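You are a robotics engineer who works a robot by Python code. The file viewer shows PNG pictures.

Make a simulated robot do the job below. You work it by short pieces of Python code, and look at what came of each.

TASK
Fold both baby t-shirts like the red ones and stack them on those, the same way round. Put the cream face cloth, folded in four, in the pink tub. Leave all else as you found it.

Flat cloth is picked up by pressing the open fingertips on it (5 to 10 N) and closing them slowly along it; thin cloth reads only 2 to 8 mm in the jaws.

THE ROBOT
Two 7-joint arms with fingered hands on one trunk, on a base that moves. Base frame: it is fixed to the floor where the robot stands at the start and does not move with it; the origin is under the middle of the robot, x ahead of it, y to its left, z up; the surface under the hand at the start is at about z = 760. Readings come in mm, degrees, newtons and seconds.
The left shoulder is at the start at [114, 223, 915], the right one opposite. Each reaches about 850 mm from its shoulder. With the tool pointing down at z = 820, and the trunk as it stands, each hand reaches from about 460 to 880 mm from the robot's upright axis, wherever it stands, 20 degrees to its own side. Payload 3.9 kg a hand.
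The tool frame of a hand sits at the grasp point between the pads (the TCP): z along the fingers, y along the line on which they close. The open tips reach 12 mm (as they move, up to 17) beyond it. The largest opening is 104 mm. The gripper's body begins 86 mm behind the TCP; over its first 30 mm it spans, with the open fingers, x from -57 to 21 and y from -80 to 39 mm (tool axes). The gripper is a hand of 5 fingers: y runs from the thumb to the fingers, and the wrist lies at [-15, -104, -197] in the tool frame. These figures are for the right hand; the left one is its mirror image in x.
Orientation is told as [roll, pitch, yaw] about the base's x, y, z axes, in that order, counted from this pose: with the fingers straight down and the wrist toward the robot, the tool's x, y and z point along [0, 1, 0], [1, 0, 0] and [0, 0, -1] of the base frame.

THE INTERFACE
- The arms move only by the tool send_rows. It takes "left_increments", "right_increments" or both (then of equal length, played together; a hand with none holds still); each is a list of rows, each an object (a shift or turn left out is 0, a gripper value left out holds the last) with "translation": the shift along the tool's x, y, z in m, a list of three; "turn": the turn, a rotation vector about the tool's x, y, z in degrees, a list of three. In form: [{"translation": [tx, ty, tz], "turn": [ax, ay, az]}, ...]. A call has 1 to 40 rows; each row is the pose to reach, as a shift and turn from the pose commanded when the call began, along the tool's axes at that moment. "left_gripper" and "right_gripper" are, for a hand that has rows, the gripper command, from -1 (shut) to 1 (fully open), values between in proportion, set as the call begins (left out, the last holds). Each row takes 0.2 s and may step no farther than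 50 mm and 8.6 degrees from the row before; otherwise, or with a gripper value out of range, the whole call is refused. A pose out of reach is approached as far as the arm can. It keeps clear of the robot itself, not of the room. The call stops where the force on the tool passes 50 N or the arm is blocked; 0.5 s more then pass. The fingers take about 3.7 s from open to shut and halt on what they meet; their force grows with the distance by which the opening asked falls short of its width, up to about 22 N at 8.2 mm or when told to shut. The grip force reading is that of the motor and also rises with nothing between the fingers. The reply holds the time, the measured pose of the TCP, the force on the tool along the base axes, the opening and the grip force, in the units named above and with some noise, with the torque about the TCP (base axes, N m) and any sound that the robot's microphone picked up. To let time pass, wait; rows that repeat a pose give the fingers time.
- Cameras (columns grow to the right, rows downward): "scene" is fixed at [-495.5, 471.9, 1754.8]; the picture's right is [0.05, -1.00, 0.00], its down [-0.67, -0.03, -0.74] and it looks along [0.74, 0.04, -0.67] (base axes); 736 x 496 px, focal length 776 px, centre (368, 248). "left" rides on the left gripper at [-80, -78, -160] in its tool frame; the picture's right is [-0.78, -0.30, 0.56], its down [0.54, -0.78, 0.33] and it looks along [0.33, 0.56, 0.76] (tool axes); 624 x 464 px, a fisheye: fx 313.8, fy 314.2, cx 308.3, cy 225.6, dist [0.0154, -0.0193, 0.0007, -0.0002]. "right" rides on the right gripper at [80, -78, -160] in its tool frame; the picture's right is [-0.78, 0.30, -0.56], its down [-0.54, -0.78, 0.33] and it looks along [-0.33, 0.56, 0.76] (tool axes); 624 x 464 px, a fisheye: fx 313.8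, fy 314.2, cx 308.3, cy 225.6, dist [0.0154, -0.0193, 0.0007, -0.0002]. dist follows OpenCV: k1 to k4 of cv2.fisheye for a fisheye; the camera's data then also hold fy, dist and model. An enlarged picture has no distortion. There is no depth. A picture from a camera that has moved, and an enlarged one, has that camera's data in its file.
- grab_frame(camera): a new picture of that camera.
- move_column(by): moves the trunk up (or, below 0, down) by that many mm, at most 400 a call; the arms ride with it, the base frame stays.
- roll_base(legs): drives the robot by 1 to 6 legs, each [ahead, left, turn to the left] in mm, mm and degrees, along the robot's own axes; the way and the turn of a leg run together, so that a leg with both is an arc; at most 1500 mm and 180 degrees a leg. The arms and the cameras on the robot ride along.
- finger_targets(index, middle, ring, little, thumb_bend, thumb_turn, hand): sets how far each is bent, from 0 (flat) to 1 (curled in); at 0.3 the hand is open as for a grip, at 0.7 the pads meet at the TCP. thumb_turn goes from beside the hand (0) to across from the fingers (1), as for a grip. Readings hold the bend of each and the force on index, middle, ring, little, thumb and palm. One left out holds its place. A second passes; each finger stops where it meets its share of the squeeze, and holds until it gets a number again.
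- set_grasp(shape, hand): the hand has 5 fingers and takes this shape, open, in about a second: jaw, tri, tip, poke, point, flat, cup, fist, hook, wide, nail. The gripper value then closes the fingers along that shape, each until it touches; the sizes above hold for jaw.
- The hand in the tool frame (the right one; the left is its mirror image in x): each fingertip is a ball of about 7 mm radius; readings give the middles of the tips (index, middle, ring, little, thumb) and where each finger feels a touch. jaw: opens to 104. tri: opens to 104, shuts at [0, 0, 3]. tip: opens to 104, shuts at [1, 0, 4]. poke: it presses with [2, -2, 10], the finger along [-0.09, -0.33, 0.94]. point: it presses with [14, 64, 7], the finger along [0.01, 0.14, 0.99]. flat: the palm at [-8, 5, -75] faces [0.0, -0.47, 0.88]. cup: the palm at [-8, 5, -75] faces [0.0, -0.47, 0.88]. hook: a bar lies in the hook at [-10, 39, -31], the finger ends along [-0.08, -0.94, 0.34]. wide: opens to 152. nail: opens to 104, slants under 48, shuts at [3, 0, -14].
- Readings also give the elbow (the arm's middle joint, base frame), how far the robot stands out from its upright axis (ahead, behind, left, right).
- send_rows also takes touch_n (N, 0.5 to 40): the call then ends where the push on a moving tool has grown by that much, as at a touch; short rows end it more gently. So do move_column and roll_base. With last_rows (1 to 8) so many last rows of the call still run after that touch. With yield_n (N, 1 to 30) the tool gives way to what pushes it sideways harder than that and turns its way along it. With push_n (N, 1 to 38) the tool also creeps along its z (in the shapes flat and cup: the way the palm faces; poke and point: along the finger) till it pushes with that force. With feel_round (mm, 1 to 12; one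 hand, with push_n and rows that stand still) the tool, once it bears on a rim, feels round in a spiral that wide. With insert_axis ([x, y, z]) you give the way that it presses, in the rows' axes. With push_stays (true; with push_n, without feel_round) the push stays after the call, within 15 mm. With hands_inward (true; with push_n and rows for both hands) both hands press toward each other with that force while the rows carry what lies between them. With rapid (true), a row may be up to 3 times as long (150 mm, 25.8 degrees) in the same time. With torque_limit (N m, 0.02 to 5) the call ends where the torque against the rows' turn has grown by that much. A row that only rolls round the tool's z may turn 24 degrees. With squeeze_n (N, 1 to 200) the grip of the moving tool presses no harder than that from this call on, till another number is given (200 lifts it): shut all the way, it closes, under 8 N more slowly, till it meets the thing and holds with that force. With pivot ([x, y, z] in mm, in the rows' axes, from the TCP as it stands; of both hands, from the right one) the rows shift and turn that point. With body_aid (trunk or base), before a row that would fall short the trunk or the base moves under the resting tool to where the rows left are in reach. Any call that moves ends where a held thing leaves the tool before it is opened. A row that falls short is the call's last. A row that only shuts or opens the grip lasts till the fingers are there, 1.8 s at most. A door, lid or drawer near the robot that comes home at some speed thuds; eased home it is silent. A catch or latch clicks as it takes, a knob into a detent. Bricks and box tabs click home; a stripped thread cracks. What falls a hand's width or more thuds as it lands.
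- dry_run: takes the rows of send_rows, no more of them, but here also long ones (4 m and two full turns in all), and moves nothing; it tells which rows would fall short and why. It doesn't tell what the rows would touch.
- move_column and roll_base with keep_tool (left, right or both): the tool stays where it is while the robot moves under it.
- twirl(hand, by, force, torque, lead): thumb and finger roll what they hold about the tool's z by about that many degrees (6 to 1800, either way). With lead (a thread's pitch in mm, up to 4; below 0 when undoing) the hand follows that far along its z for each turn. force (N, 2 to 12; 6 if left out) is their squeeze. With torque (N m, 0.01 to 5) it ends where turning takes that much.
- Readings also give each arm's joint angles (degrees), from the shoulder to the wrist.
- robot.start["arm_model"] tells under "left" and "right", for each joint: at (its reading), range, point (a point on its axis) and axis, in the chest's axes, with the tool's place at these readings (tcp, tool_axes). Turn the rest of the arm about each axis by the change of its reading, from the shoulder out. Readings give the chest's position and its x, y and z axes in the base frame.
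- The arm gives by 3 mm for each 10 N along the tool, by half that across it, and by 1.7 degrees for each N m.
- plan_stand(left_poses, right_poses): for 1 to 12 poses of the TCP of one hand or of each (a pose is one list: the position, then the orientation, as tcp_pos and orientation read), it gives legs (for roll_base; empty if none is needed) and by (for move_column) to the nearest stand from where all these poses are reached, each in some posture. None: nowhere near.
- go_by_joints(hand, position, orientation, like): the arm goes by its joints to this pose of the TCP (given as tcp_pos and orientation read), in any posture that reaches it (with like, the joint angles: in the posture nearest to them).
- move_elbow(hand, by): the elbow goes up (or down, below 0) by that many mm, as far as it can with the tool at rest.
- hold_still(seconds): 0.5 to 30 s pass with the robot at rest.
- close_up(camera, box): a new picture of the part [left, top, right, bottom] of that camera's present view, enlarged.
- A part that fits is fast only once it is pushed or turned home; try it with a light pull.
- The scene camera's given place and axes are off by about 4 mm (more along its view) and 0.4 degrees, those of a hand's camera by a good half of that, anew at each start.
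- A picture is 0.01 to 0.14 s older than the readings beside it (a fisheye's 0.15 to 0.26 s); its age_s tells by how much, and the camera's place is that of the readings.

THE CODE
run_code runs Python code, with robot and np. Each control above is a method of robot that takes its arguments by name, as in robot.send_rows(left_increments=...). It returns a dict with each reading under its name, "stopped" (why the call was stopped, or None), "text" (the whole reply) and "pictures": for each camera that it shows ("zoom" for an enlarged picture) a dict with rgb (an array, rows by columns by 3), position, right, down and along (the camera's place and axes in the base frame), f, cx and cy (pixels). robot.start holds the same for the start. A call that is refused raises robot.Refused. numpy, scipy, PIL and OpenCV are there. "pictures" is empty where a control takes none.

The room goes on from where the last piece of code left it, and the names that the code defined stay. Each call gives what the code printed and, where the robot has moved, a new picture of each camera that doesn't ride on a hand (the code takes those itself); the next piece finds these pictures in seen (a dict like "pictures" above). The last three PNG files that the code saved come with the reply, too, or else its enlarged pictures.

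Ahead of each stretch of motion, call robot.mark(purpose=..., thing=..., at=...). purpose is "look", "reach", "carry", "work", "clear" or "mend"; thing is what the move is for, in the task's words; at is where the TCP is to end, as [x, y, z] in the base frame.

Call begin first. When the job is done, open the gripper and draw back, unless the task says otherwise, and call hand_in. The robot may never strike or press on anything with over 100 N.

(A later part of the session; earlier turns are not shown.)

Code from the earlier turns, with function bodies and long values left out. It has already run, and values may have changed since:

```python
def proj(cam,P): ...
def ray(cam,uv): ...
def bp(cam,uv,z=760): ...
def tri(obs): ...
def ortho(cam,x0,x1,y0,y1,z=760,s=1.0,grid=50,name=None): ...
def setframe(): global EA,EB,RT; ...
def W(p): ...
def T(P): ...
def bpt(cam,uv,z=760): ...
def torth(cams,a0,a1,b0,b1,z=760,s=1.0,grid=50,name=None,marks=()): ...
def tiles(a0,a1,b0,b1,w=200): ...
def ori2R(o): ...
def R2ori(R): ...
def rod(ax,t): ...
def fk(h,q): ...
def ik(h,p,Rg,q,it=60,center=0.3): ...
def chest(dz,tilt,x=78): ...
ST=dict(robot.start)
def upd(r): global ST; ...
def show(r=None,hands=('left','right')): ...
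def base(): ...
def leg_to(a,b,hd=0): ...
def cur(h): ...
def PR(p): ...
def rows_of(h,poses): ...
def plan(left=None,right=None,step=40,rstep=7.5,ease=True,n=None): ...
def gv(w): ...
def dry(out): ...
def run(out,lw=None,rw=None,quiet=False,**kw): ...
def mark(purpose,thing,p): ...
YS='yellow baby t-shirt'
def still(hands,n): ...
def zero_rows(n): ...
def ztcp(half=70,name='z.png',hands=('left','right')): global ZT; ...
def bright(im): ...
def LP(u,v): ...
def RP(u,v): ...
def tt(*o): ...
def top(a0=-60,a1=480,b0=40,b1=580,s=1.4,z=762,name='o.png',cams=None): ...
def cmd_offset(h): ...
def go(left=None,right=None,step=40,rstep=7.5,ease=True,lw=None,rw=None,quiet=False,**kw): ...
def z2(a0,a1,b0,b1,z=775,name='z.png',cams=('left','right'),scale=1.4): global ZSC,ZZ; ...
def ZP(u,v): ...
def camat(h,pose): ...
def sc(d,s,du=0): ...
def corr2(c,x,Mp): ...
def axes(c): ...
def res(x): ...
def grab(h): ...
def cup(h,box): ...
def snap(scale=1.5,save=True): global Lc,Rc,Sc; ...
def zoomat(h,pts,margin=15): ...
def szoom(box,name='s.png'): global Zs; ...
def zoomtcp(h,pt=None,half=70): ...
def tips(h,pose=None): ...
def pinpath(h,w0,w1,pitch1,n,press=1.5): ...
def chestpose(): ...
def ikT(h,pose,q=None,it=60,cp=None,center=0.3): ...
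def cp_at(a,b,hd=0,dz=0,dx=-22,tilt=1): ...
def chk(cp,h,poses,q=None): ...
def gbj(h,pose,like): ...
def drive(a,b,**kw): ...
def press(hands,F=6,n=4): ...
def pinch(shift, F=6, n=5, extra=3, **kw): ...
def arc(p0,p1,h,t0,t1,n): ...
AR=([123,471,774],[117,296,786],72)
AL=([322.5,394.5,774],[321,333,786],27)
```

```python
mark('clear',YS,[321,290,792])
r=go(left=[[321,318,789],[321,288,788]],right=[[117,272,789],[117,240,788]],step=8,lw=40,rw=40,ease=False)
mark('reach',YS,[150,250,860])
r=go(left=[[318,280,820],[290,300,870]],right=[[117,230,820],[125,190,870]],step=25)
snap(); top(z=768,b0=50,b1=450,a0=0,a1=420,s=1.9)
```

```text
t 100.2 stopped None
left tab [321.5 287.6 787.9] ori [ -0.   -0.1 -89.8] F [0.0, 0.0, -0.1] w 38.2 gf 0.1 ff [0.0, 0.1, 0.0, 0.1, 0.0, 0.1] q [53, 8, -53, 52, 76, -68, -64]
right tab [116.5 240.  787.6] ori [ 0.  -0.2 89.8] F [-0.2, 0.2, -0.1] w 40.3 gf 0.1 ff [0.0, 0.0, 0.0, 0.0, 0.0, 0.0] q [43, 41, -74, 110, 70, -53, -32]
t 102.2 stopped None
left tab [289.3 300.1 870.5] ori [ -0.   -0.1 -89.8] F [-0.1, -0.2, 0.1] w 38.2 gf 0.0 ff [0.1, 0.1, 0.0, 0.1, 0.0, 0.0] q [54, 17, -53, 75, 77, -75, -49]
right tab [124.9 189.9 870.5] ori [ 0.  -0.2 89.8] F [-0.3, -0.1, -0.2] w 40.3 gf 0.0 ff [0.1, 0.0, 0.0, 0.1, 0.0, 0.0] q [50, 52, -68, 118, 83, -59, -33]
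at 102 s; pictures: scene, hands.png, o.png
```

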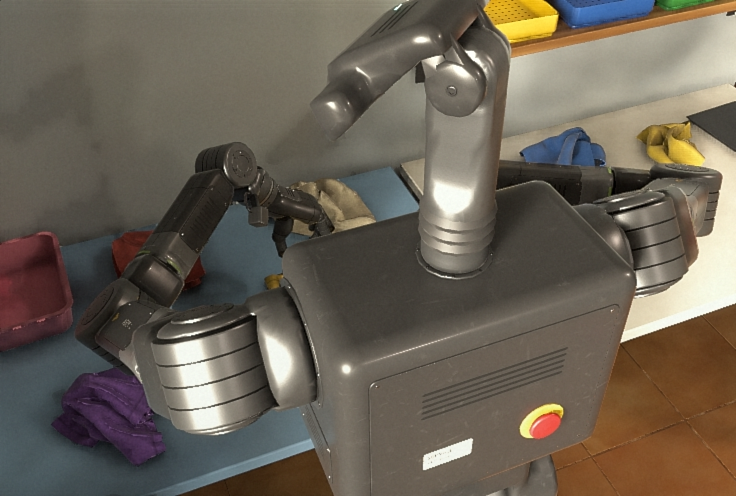

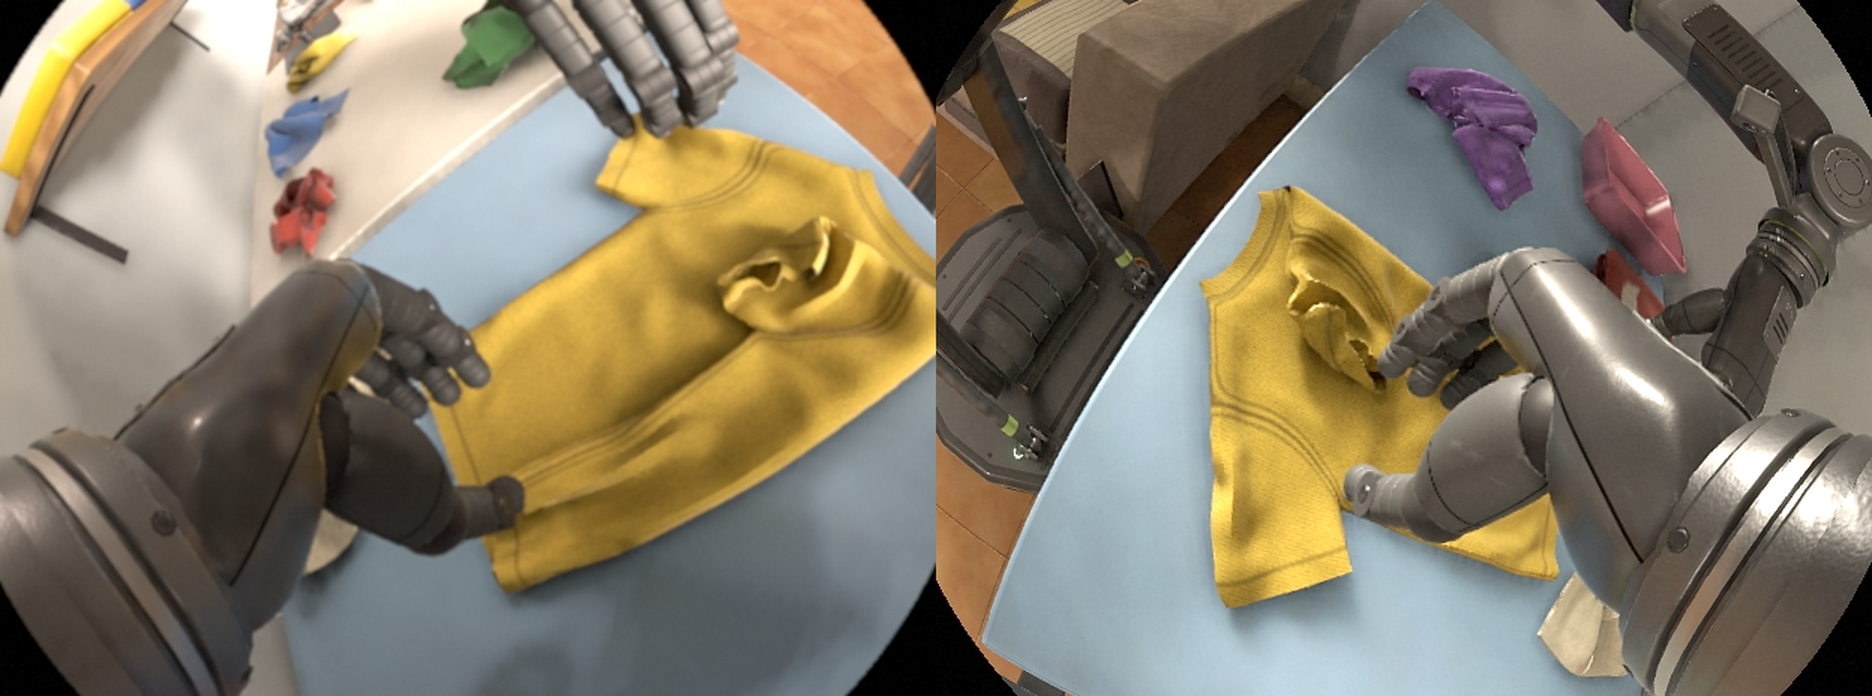

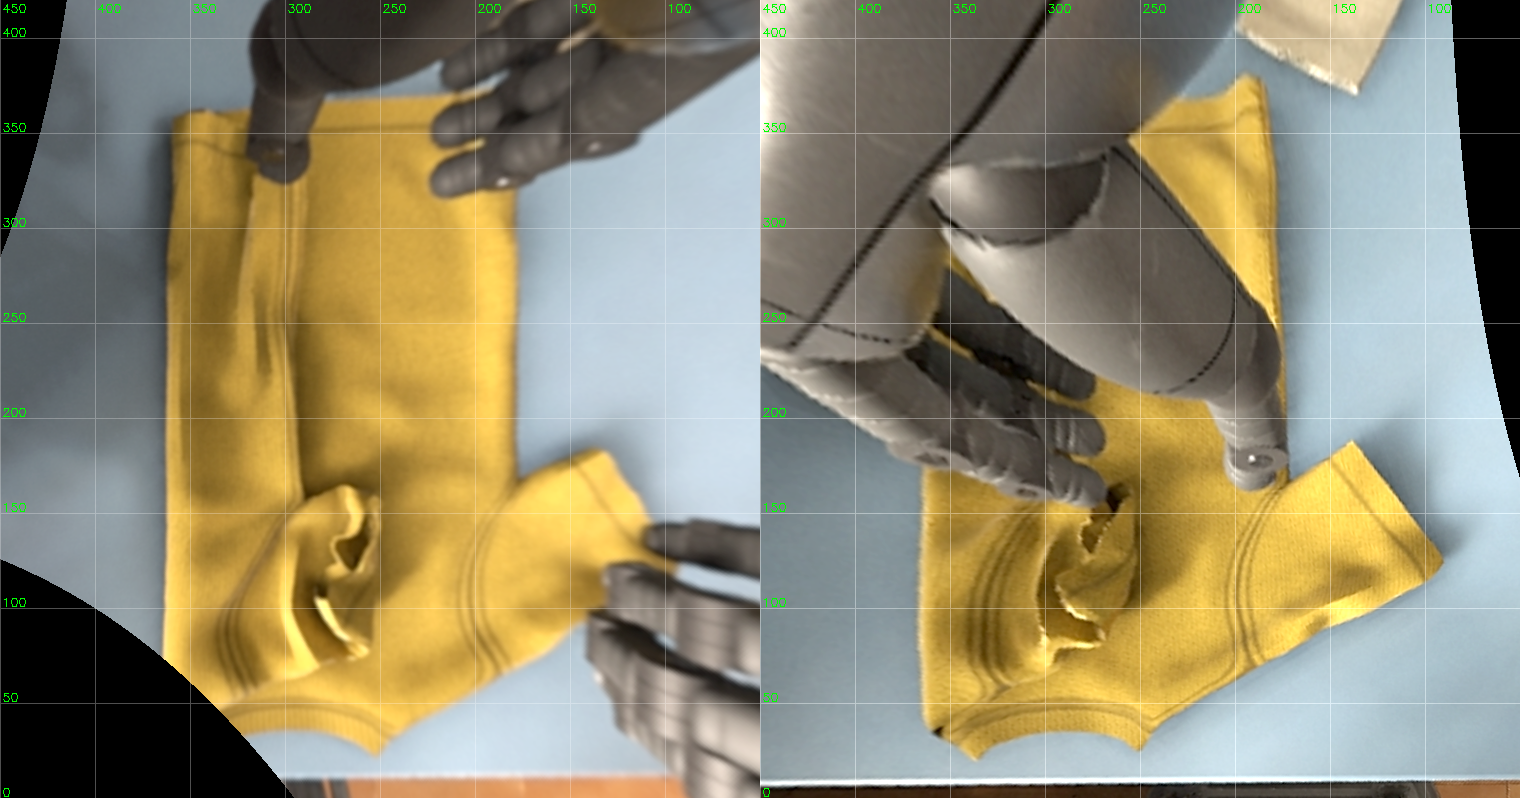

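```python
def pinpath2(h,w0,w1,pitch1,n,digit='thumb',zc=None,c=None):
    c=cur(h) if c is None else np.array(c,float); sx=1 if h=='left' else -1; out=[]
    loc=(lambda w: np.array([0,-7.5-w/2,3])) if digit=='thumb' else (lambda w: np.array([sx*11,7+w/2,4]))
    F=c[:3]+ori2R(c[3:])@loc(w0)
    if zc is not None: F[2]=zc
    for t in np.arange(1,n+1)/n:
        o=c[3:].copy(); o[1]=c[4]+(pitch1-c[4])*t
        out.append(np.r_[F-ori2R(o)@loc(w0+(w1-w0)*t),o])
    return np.array(out)
mark('work',YS,[100,325,778])
r=go(left=[[200,335,860,0,-4,-90],[100,330,820,0,-8,-90],[98,329,781,0,-8,-90]],right=[[200,150,865],[320,180,830],[326,185,812]],step=28,lw=14,rw=44)
print(tips('left'))
P={'left':pinpath2('left',14,96,-3,9,zc=771.5)}; print(P['left'][[0,-1]].round(1),dry(P)[:30])
r=run(P,lw=96); print(tips('left'))
snap(); top(z=768,b0=50,b1=450,a0=0,a1=420,s=1.9)
```

```text
t 105.7 stopped None
left tab [ 98.2 330.3 781.4] ori [ -0.2  -8.  -89.9] F [0.0, -0.4, 0.4] w 13.7 gf 0.0 ff [0.0, 0.0, 0.0, 0.1, 0.0, 0.1] q [24, 37, -54, 110, 69, -58, -43]
right tab [326.4 185.6 812.3] ori [ 0.  -0.1 89.8] F [0.0, 0.0, -0.2] w 43.6 gf 0.1 ff [0.1, 0.0, 0.0, 0.1, 0.0, 0.1] q [60, 26, -66, 60, 96, -67, -69]
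[[ 92.8 315.6 779.2]
 [108.7 314.7 779.6]
 [126.4 315.3 783.8]
 [141.3 316.6 795.3]
 [ 98.4 344.7 775.5]]
[[ 9.820e+01  3.257e+02  7.769e+02 -2.000e-01 -7.400e+00 -8.990e+01]
 [ 9.830e+01  2.890e+02  7.774e+02 -2.000e-01 -3.000e+00 -8.990e+01]] every row is in reach
left fin
t 108.6 stopped None
left tab [ 98.7 288.7 777.1] ori [  0.1  -3.  -89.9] F [0.0, -0.4, 1.1] w 95.8 gf 0.0 ff [0.0, 0.0, 0.0, 0.1, 0.0, 0.0] q [28, 28, -58, 108, 58, -63, -34]
[[ 93.5 233.8 776.1]
 [109.8 233.1 776. ]
 [126.5 233.9 780.2]
 [141.3 236.3 797. ]
 [ 98.5 344.9 770.7]]
at 109 s; pictures: scene, hands.png, o.png
```

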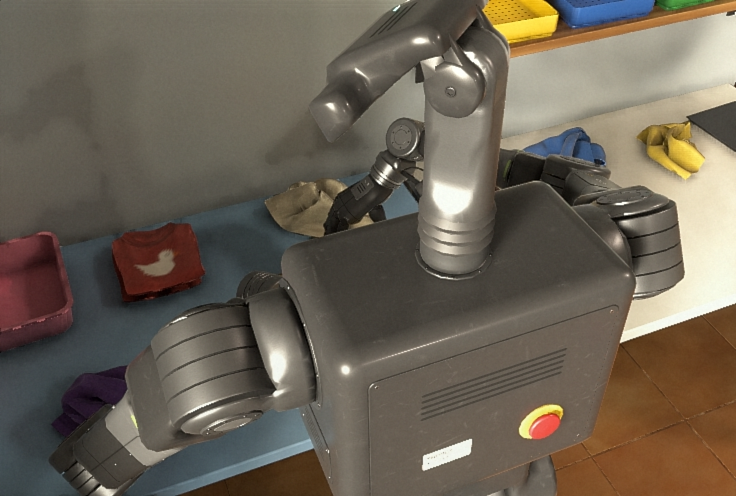

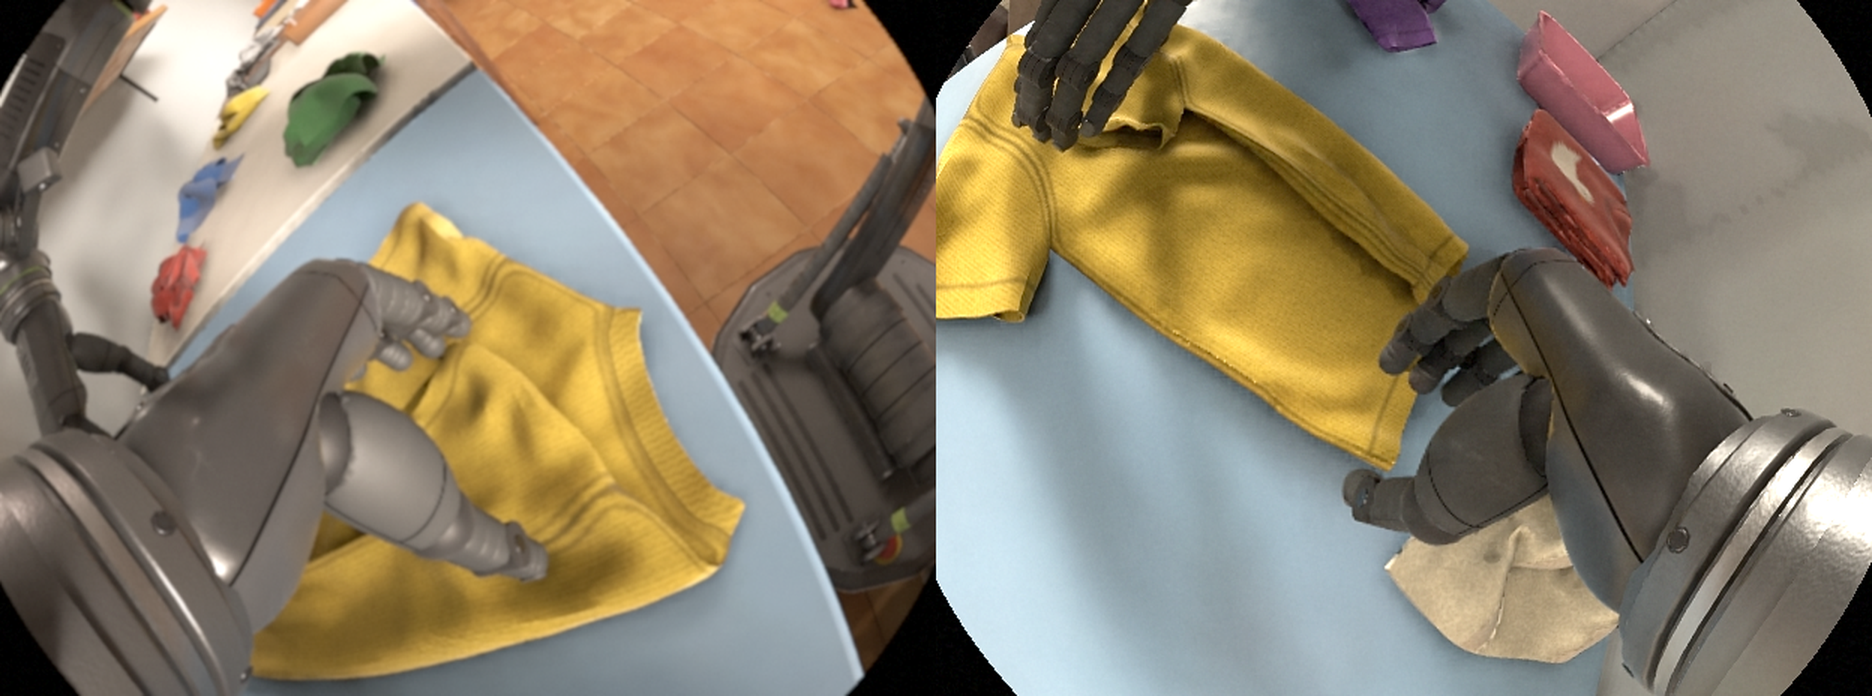

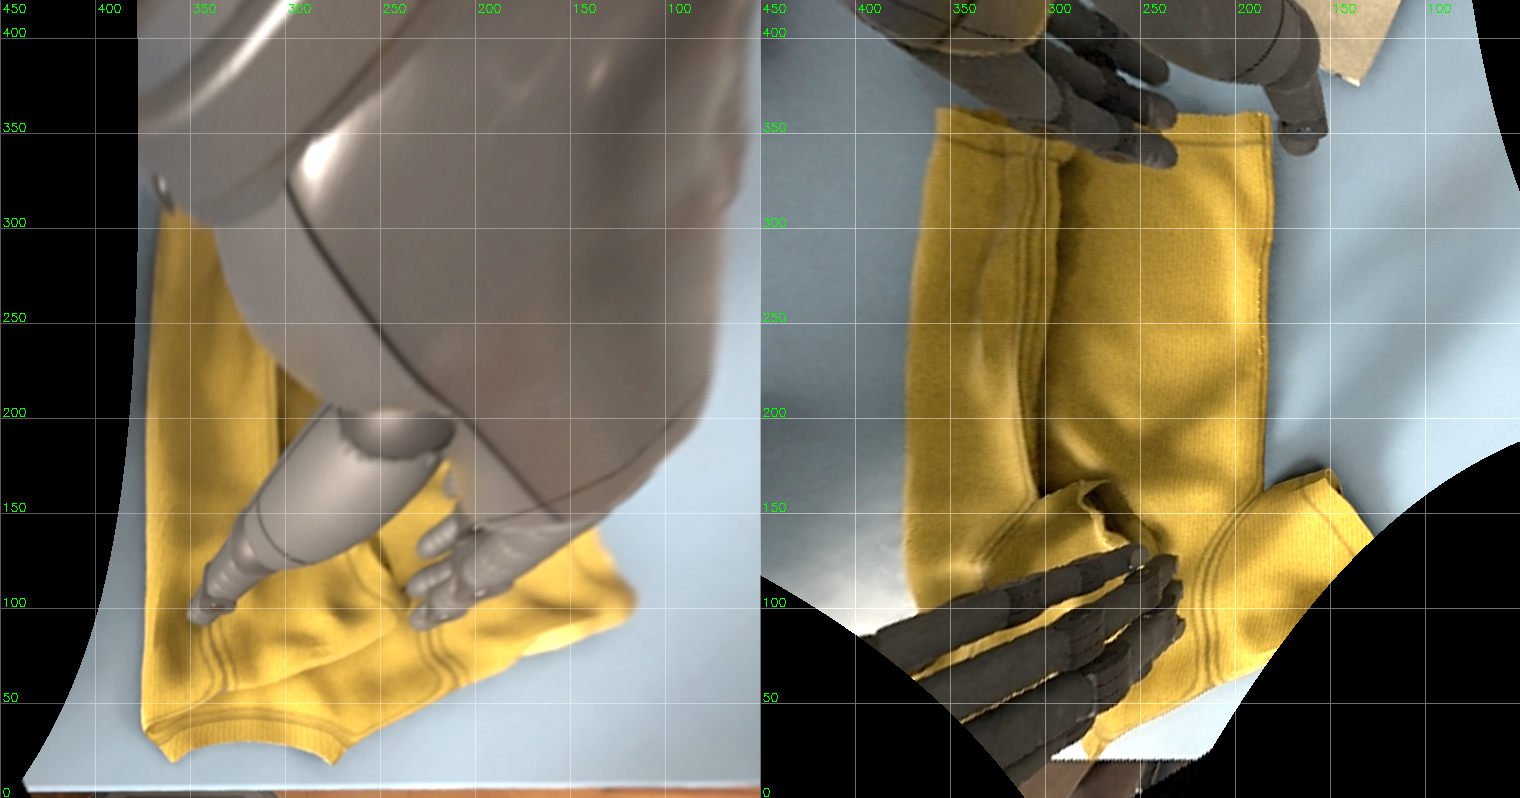

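```python
mark('reach',YS,[110,280,830])
r=go(left=[[100,287,800,0,-2,-90],[112,275,830,0,0,-90]],step=20,lw=82)
snap(); top(z=768,b0=50,b1=450,a0=0,a1=420,s=1.9)
```

```text
t 109.7 stopped None
left tab [111.9 274.1 829.9] ori [ -0.2   0.1 -90.2] F [0.2, -0.1, -0.1] w 79.9 gf 0.0 ff [0.1, 0.0, 0.0, 0.0, 0.0, 0.1] q [35, 24, -58, 111, 59, -73, -26]
at 110 s; pictures: scene, hands.png, o.png
```

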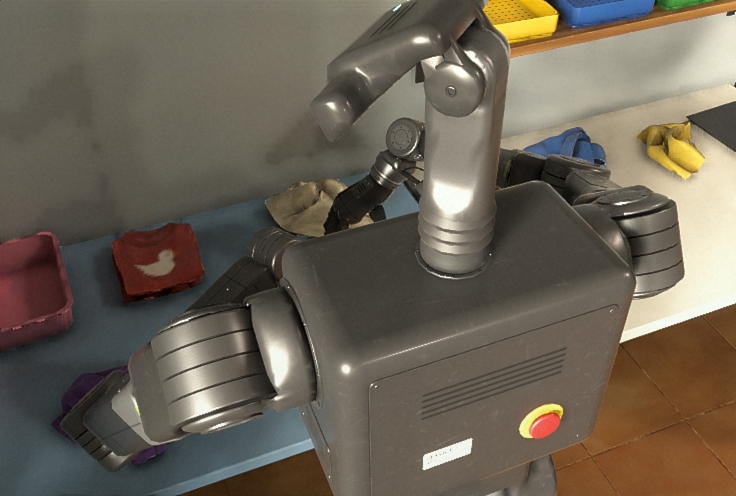

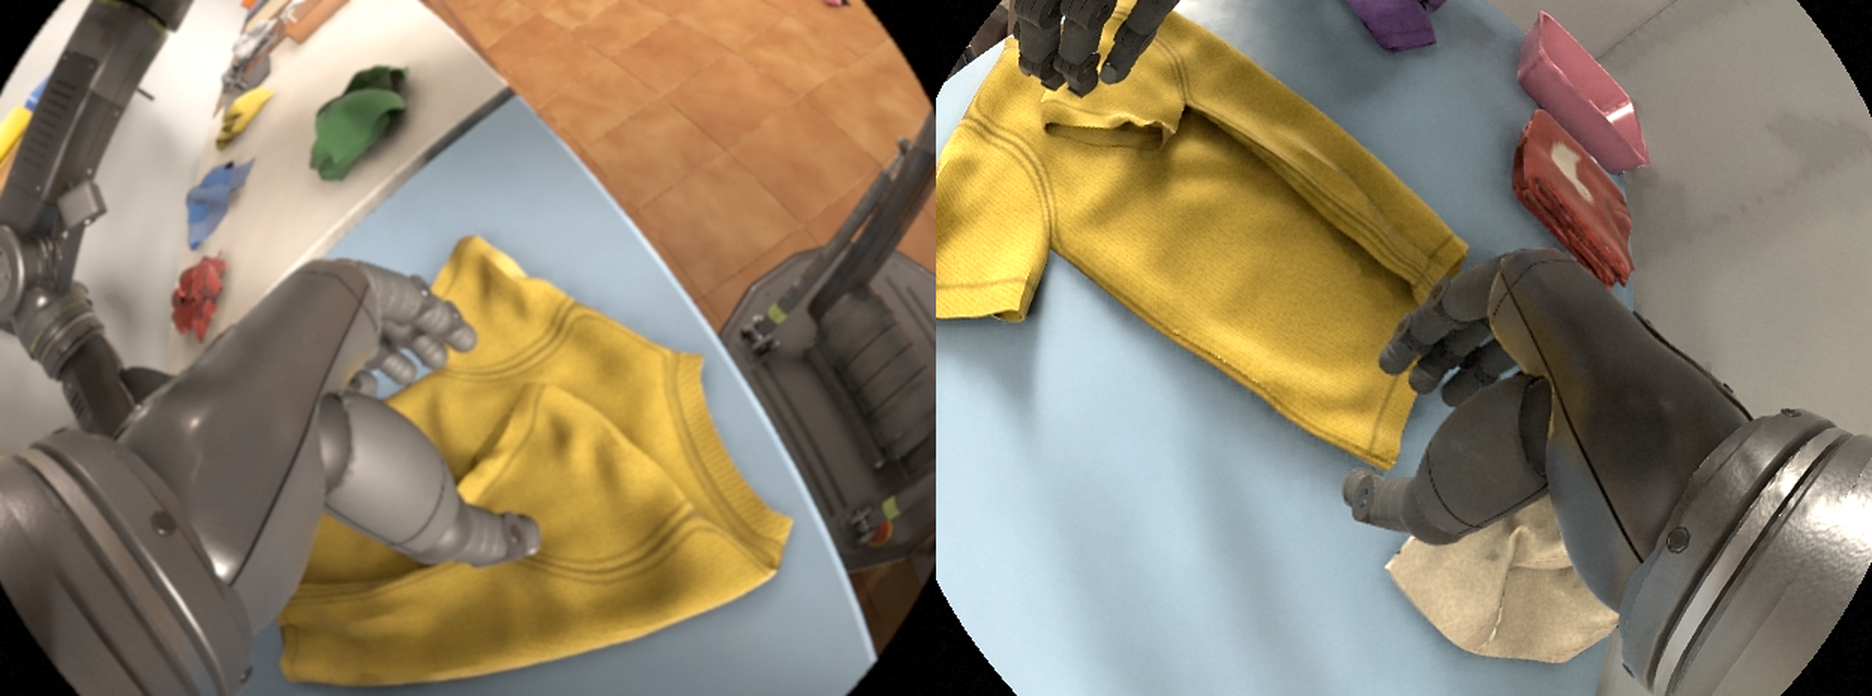

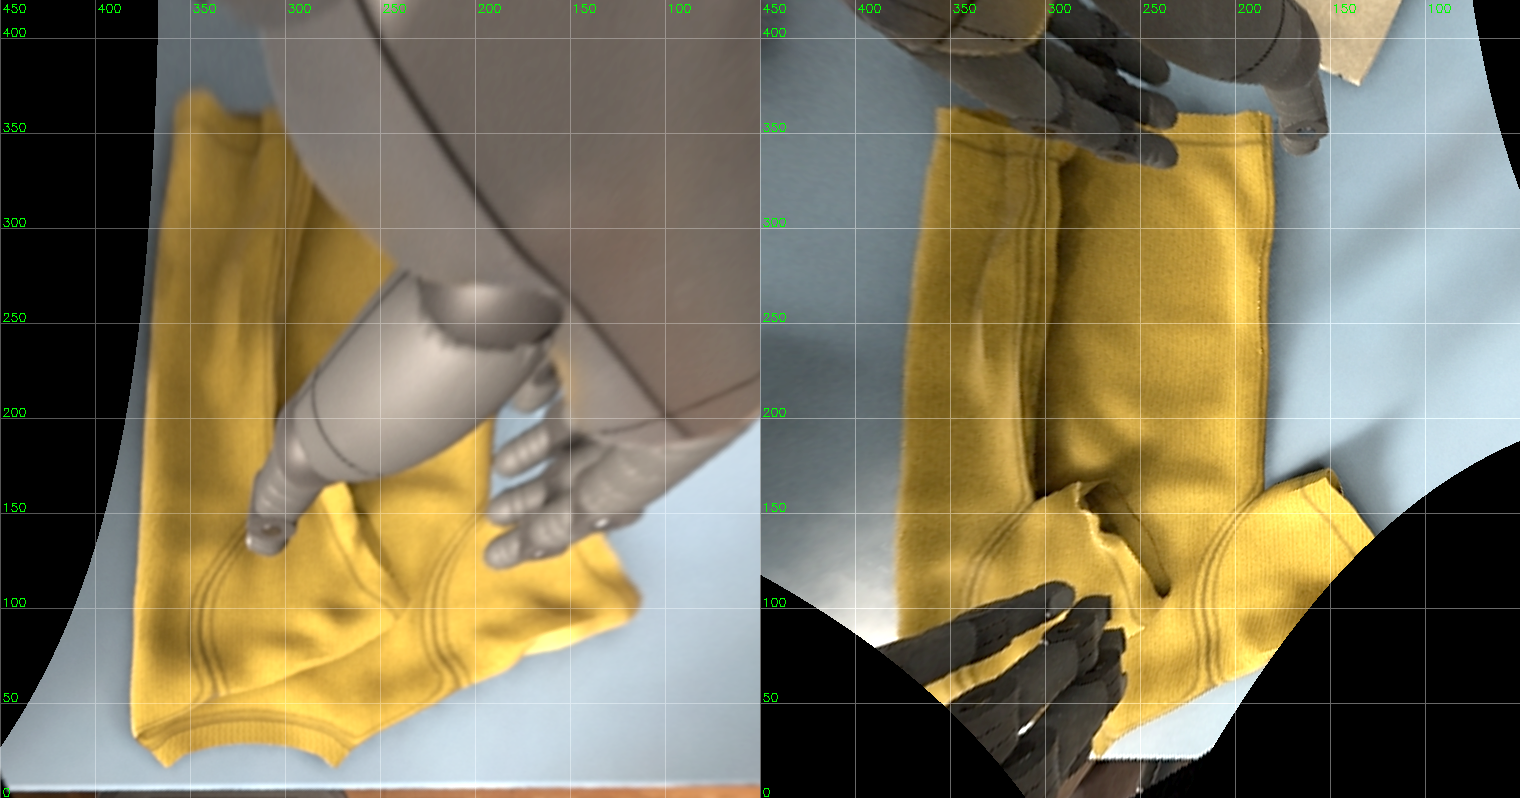

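```python
mark('reach',YS,[138,132,775])
r=go(left=[[128,165,822,0,0,-70],[138,132,790,0,0,-63],[138,132,776]],right=[[326,186,800],[326,186,788],[326,186,776]],step=22,lw=44)
press(('left','right'),F=4,n=3); show(); print(tips('left'),tips('right'))
ztcp(half=80)
```

```text
t 112.4 stopped None
left tab [137.9 132.4 774.7] ori [  0.2  -0.1 -63.1] F [-0.1, -0.2, 0.1] w 42.8 gf 0.1 ff [0.1, 0.0, 0.1, 0.1, 0.0, 0.1] q [30, 1, -64, 91, 24, -66, 4]
right tab [326.2 186.3 775.9] ori [ 0.  -0.2 89.8] F [0.0, 0.1, -0.1] w 43.6 gf 0.0 ff [0.0, 0.0, 0.0, 0.0, 0.0, 0.0] q [57, 23, -65, 54, 95, -65, -74]
t 113.5 stopped None
left tab [137.8 132.1 772.7] ori [  0.2  -0.1 -63.2] F [-0.1, 0.0, 4.0] w 43.6 gf 0.1 ff [0.0, 0.0, 0.0, 0.0, 0.0, 0.1] q [30, 1, -64, 90, 24, -65, 4]
right tab [326.3 186.2 772.5] ori [-0.1 -0.3 89.8] F [-0.1, -0.3, 3.2] w 43.9 gf 0.0 ff [0.0, 0.0, 0.1, 0.0, 0.0, 0.1] q [57, 22, -65, 53, 95, -65, -75]
[[145.7 103.5 767.9]
 [160.  111.6 769.2]
 [176.8 117.7 773.5]
 [190.9 122.7 785.2]
 [125.5 159.2 769.9]] [[320.1 215.3 768.4]
 [337.5 214.6 769.6]
 [353.7 216.3 772.5]
 [370.3 217.6 783.9]
 [326.1 156.5 768.9]]
at 114 s; pictures: scene, z.png
```

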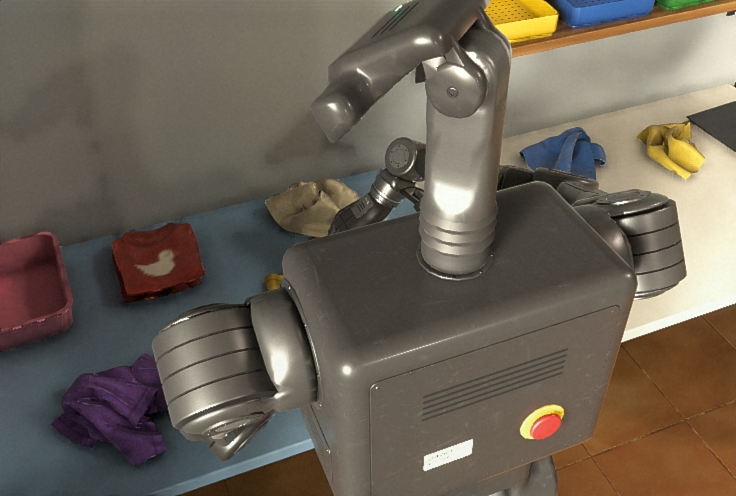

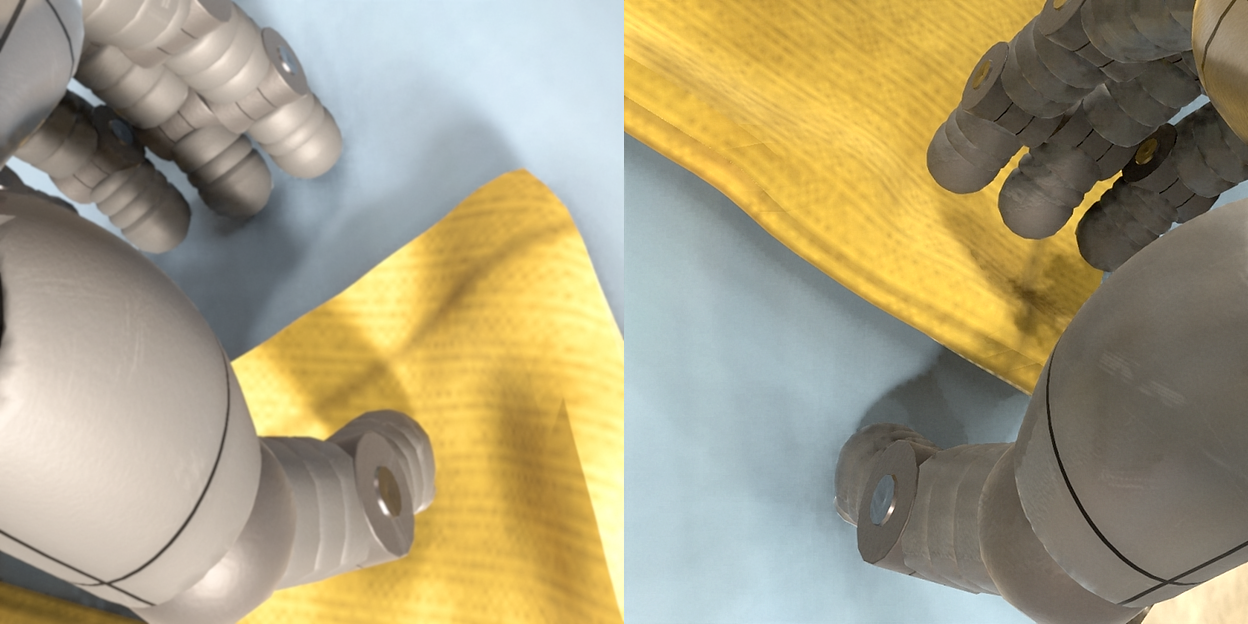

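```python
mark('work',YS,[129,148,773])
pinch({'left':(-8.5,16.5),'right':(0,22)},F=4,n=8,extra=2,squeeze_n=12)
print(ST['left_fingertips'],ST['right_fingertips'])
ztcp(half=80)
```

```text
t 116.2 stopped None
left tab [129.2 148.6 772.9] ori [  0.2  -0.2 -63.1] F [-0.7, -0.2, 3.1] w 0.0 gf 11.9 ff [0.0, 0.0, 0.0, 0.0, 0.0, 0.0] q [29, 4, -64, 94, 24, -66, 4]
right tab [326.1 208.  772.8] ori [-0.2 -0.4 89.7] F [-0.6, -0.8, 3.5] w 0.0 gf 12.0 ff [0.0, 0.1, 0.0, 0.1, 0.1, 0.0] q [57, 20, -66, 53, 94, -64, -73]
[[-7.6, -0.5, 3.8], [12.6, 2.1, 4.3], [28.5, 0.1, 0.1], [42.7, 1.8, -11.8], [1.3, -6.5, 2.8]] [[4.7, 3.8, 3.8], [-11.8, 3.8, 4.3], [-26.8, -0.2, 0.0], [-42.6, 1.7, -11.9], [-2.9, -9.3, 3.9]]
at 116 s; pictures: scene, z.png
```

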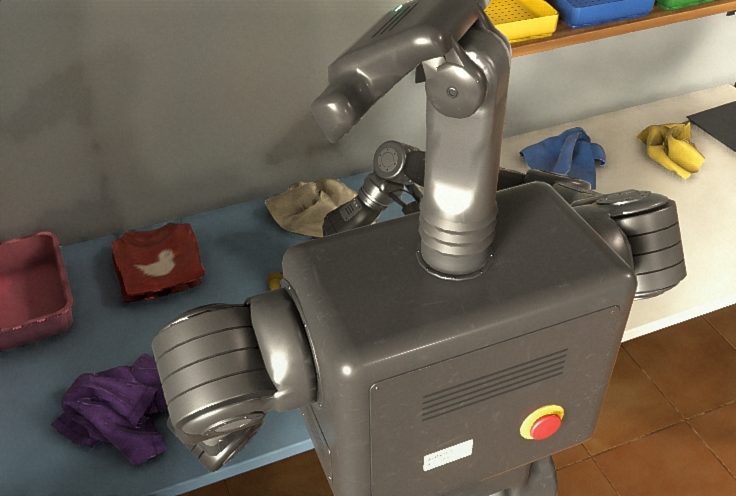

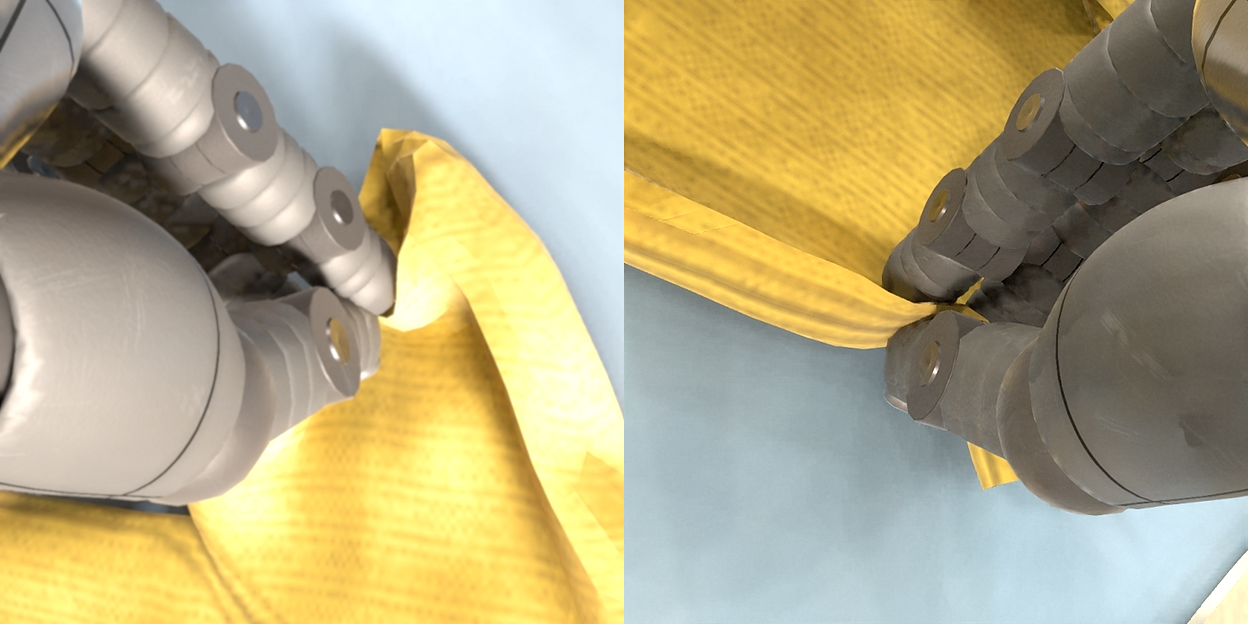

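```python
AL=([129,148.6,774,0,0,-63],[124,299,792,0,0,-112],64); AR=([326,208,774,0,0,90],[326,248,786,0,0,90],22)
mark('work',YS,[124,299,792])
r=go(left=arc(*AL,0,1,8),right=arc(*AR,0,1,8),step=18)
snap(); top(z=768,b0=100,b1=500,a0=0,a1=420,s=1.9)
```

```text
t 119.6 stopped None
left tab [124.  299.9 790.6] ori [-2.000e-01  1.000e-01 -1.117e+02] F [0.0, -0.1, 0.1] w 0.0 gf 11.8 ff [0.0, 0.1, 0.0, 0.0, 0.1, 0.0] q [38, 24, -60, 98, 74, -75, -57]
right tab [326.4 248.9 783.8] ori [ 0.1  0.1 90.1] F [-0.1, 0.0, 0.1] w 0.0 gf 12.1 ff [0.0, 0.0, 0.0, 0.1, 0.0, 0.0] q [58, 16, -66, 53, 91, -64, -68]
at 120 s; pictures: scene, hands.png, o.png
```

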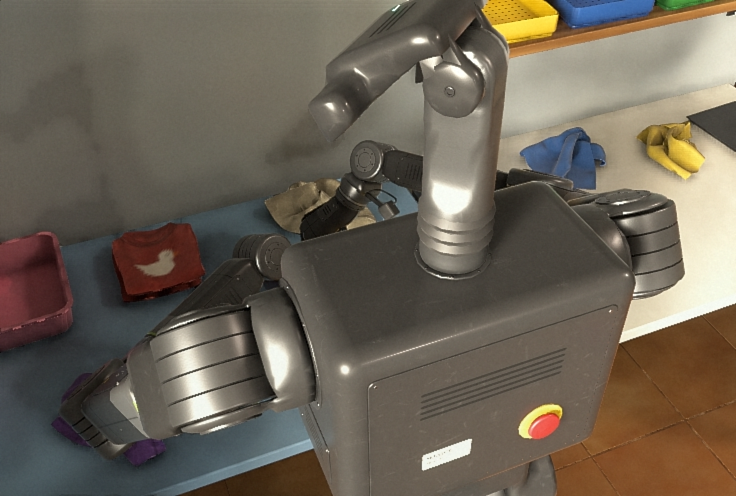

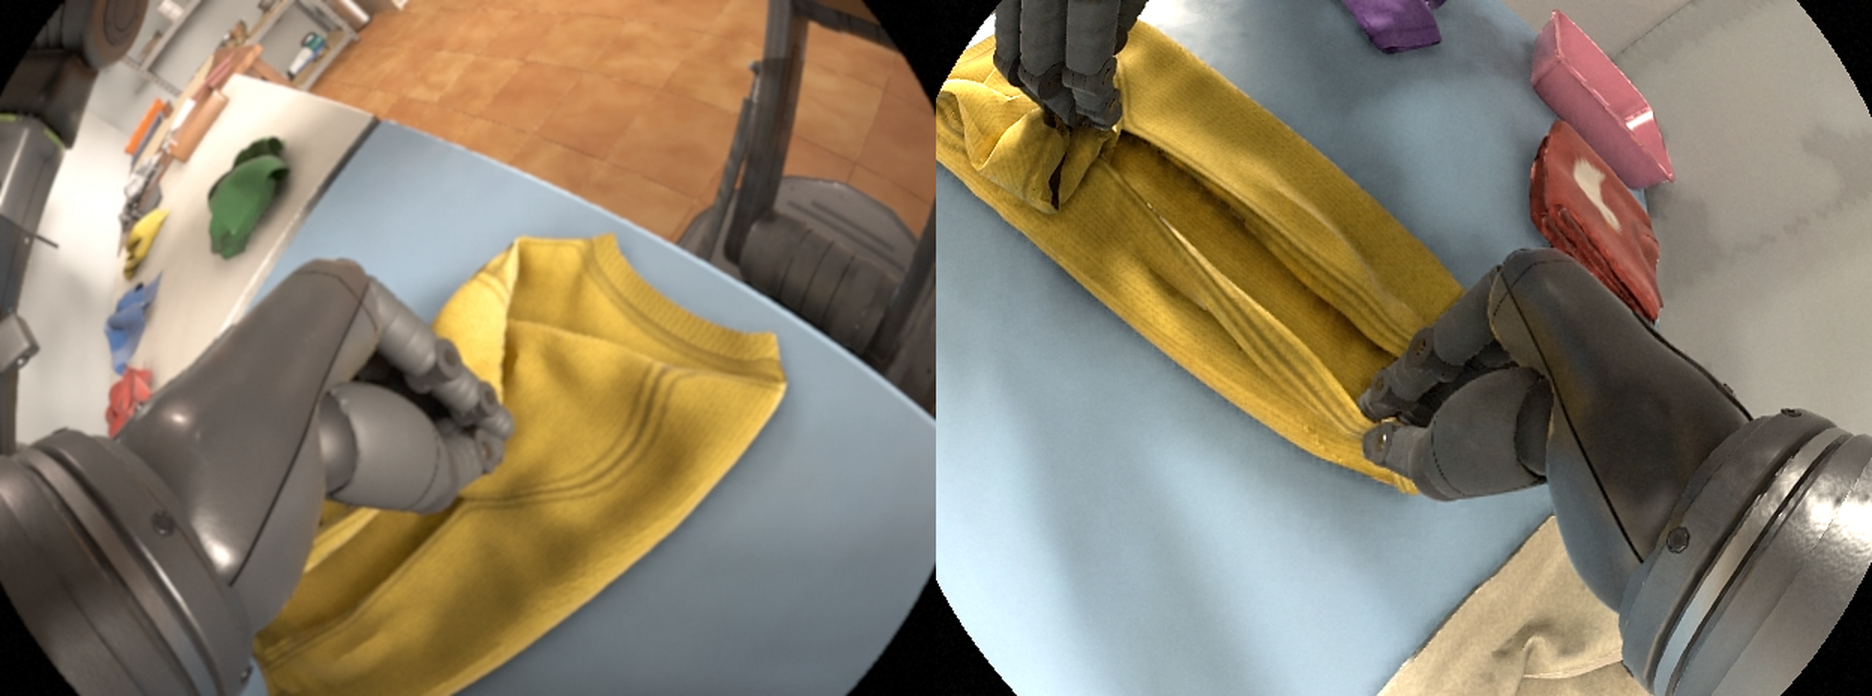

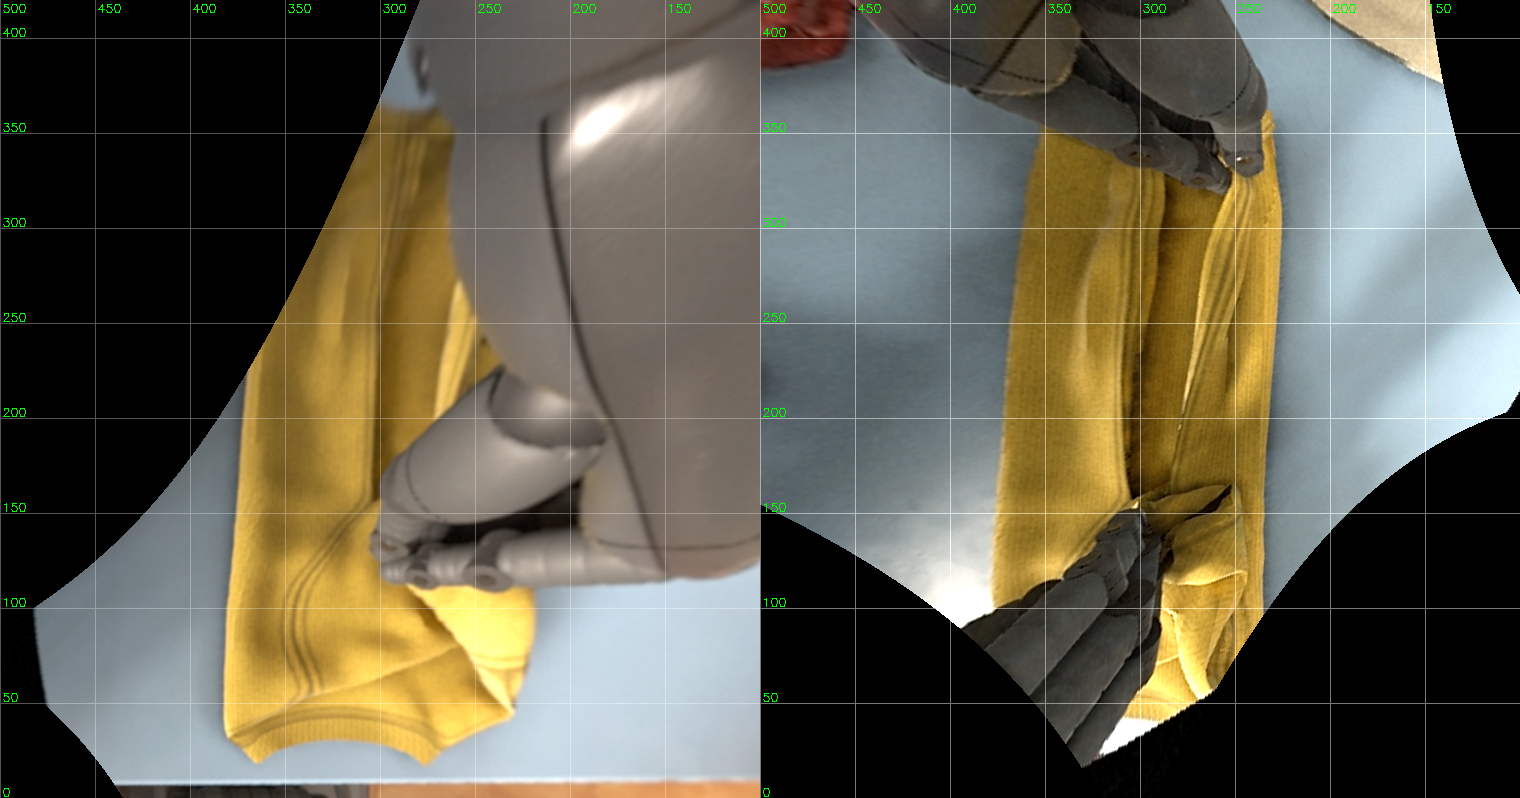

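```python
mark('clear',YS,[124,330,830])
r=go(left=[[124,318,794],[124,335,800]],right=[[326,265,789],[326,292,788]],step=8,lw=36,rw=40,ease=False)
r=go(left=[[122,335,820],[112,320,850,0,0,-90]],right=[[324,296,810],[300,280,860]],step=22)
snap(); top(z=772,b0=100,b1=500,a0=0,a1=420,s=1.9)
z2(30,190,220,390,z=780)
```

```text
t 121.5 stopped None
left tab [124.1 334.7 800.2] ori [-1.000e-01 -0.000e+00 -1.117e+02] F [0.1, -0.3, 0.0] w 36.4 gf 0.1 ff [0.0, 0.0, 0.0, 0.1, 0.0, 0.0] q [37, 30, -58, 101, 77, -76, -58]
right tab [325.6 291.6 788.6] ori [ 0.1  0.1 90.1] F [-0.1, -0.1, -0.1] w 40.3 gf 0.1 ff [0.0, 0.1, 0.0, 0.0, 0.0, 0.1] q [59, 11, -67, 51, 89, -63, -65]
t 123.2 stopped None
left tab [111.8 320.6 850.8] ori [ -0.2   0.  -89.9] F [0.0, 0.0, -0.2] w 36.4 gf 0.1 ff [0.0, 0.0, 0.0, 0.1, 0.0, 0.0] q [35, 32, -54, 116, 64, -74, -28]
right tab [299.8 280.5 859.3] ori [ 0.   0.  90.1] F [0.0, 0.3, -0.1] w 40.3 gf 0.1 ff [0.1, 0.1, 0.1, 0.1, 0.1, 0.1] q [62, 20, -68, 71, 89, -66, -51]
at 123 s; pictures: scene, hands.png, o.png, z.png
```

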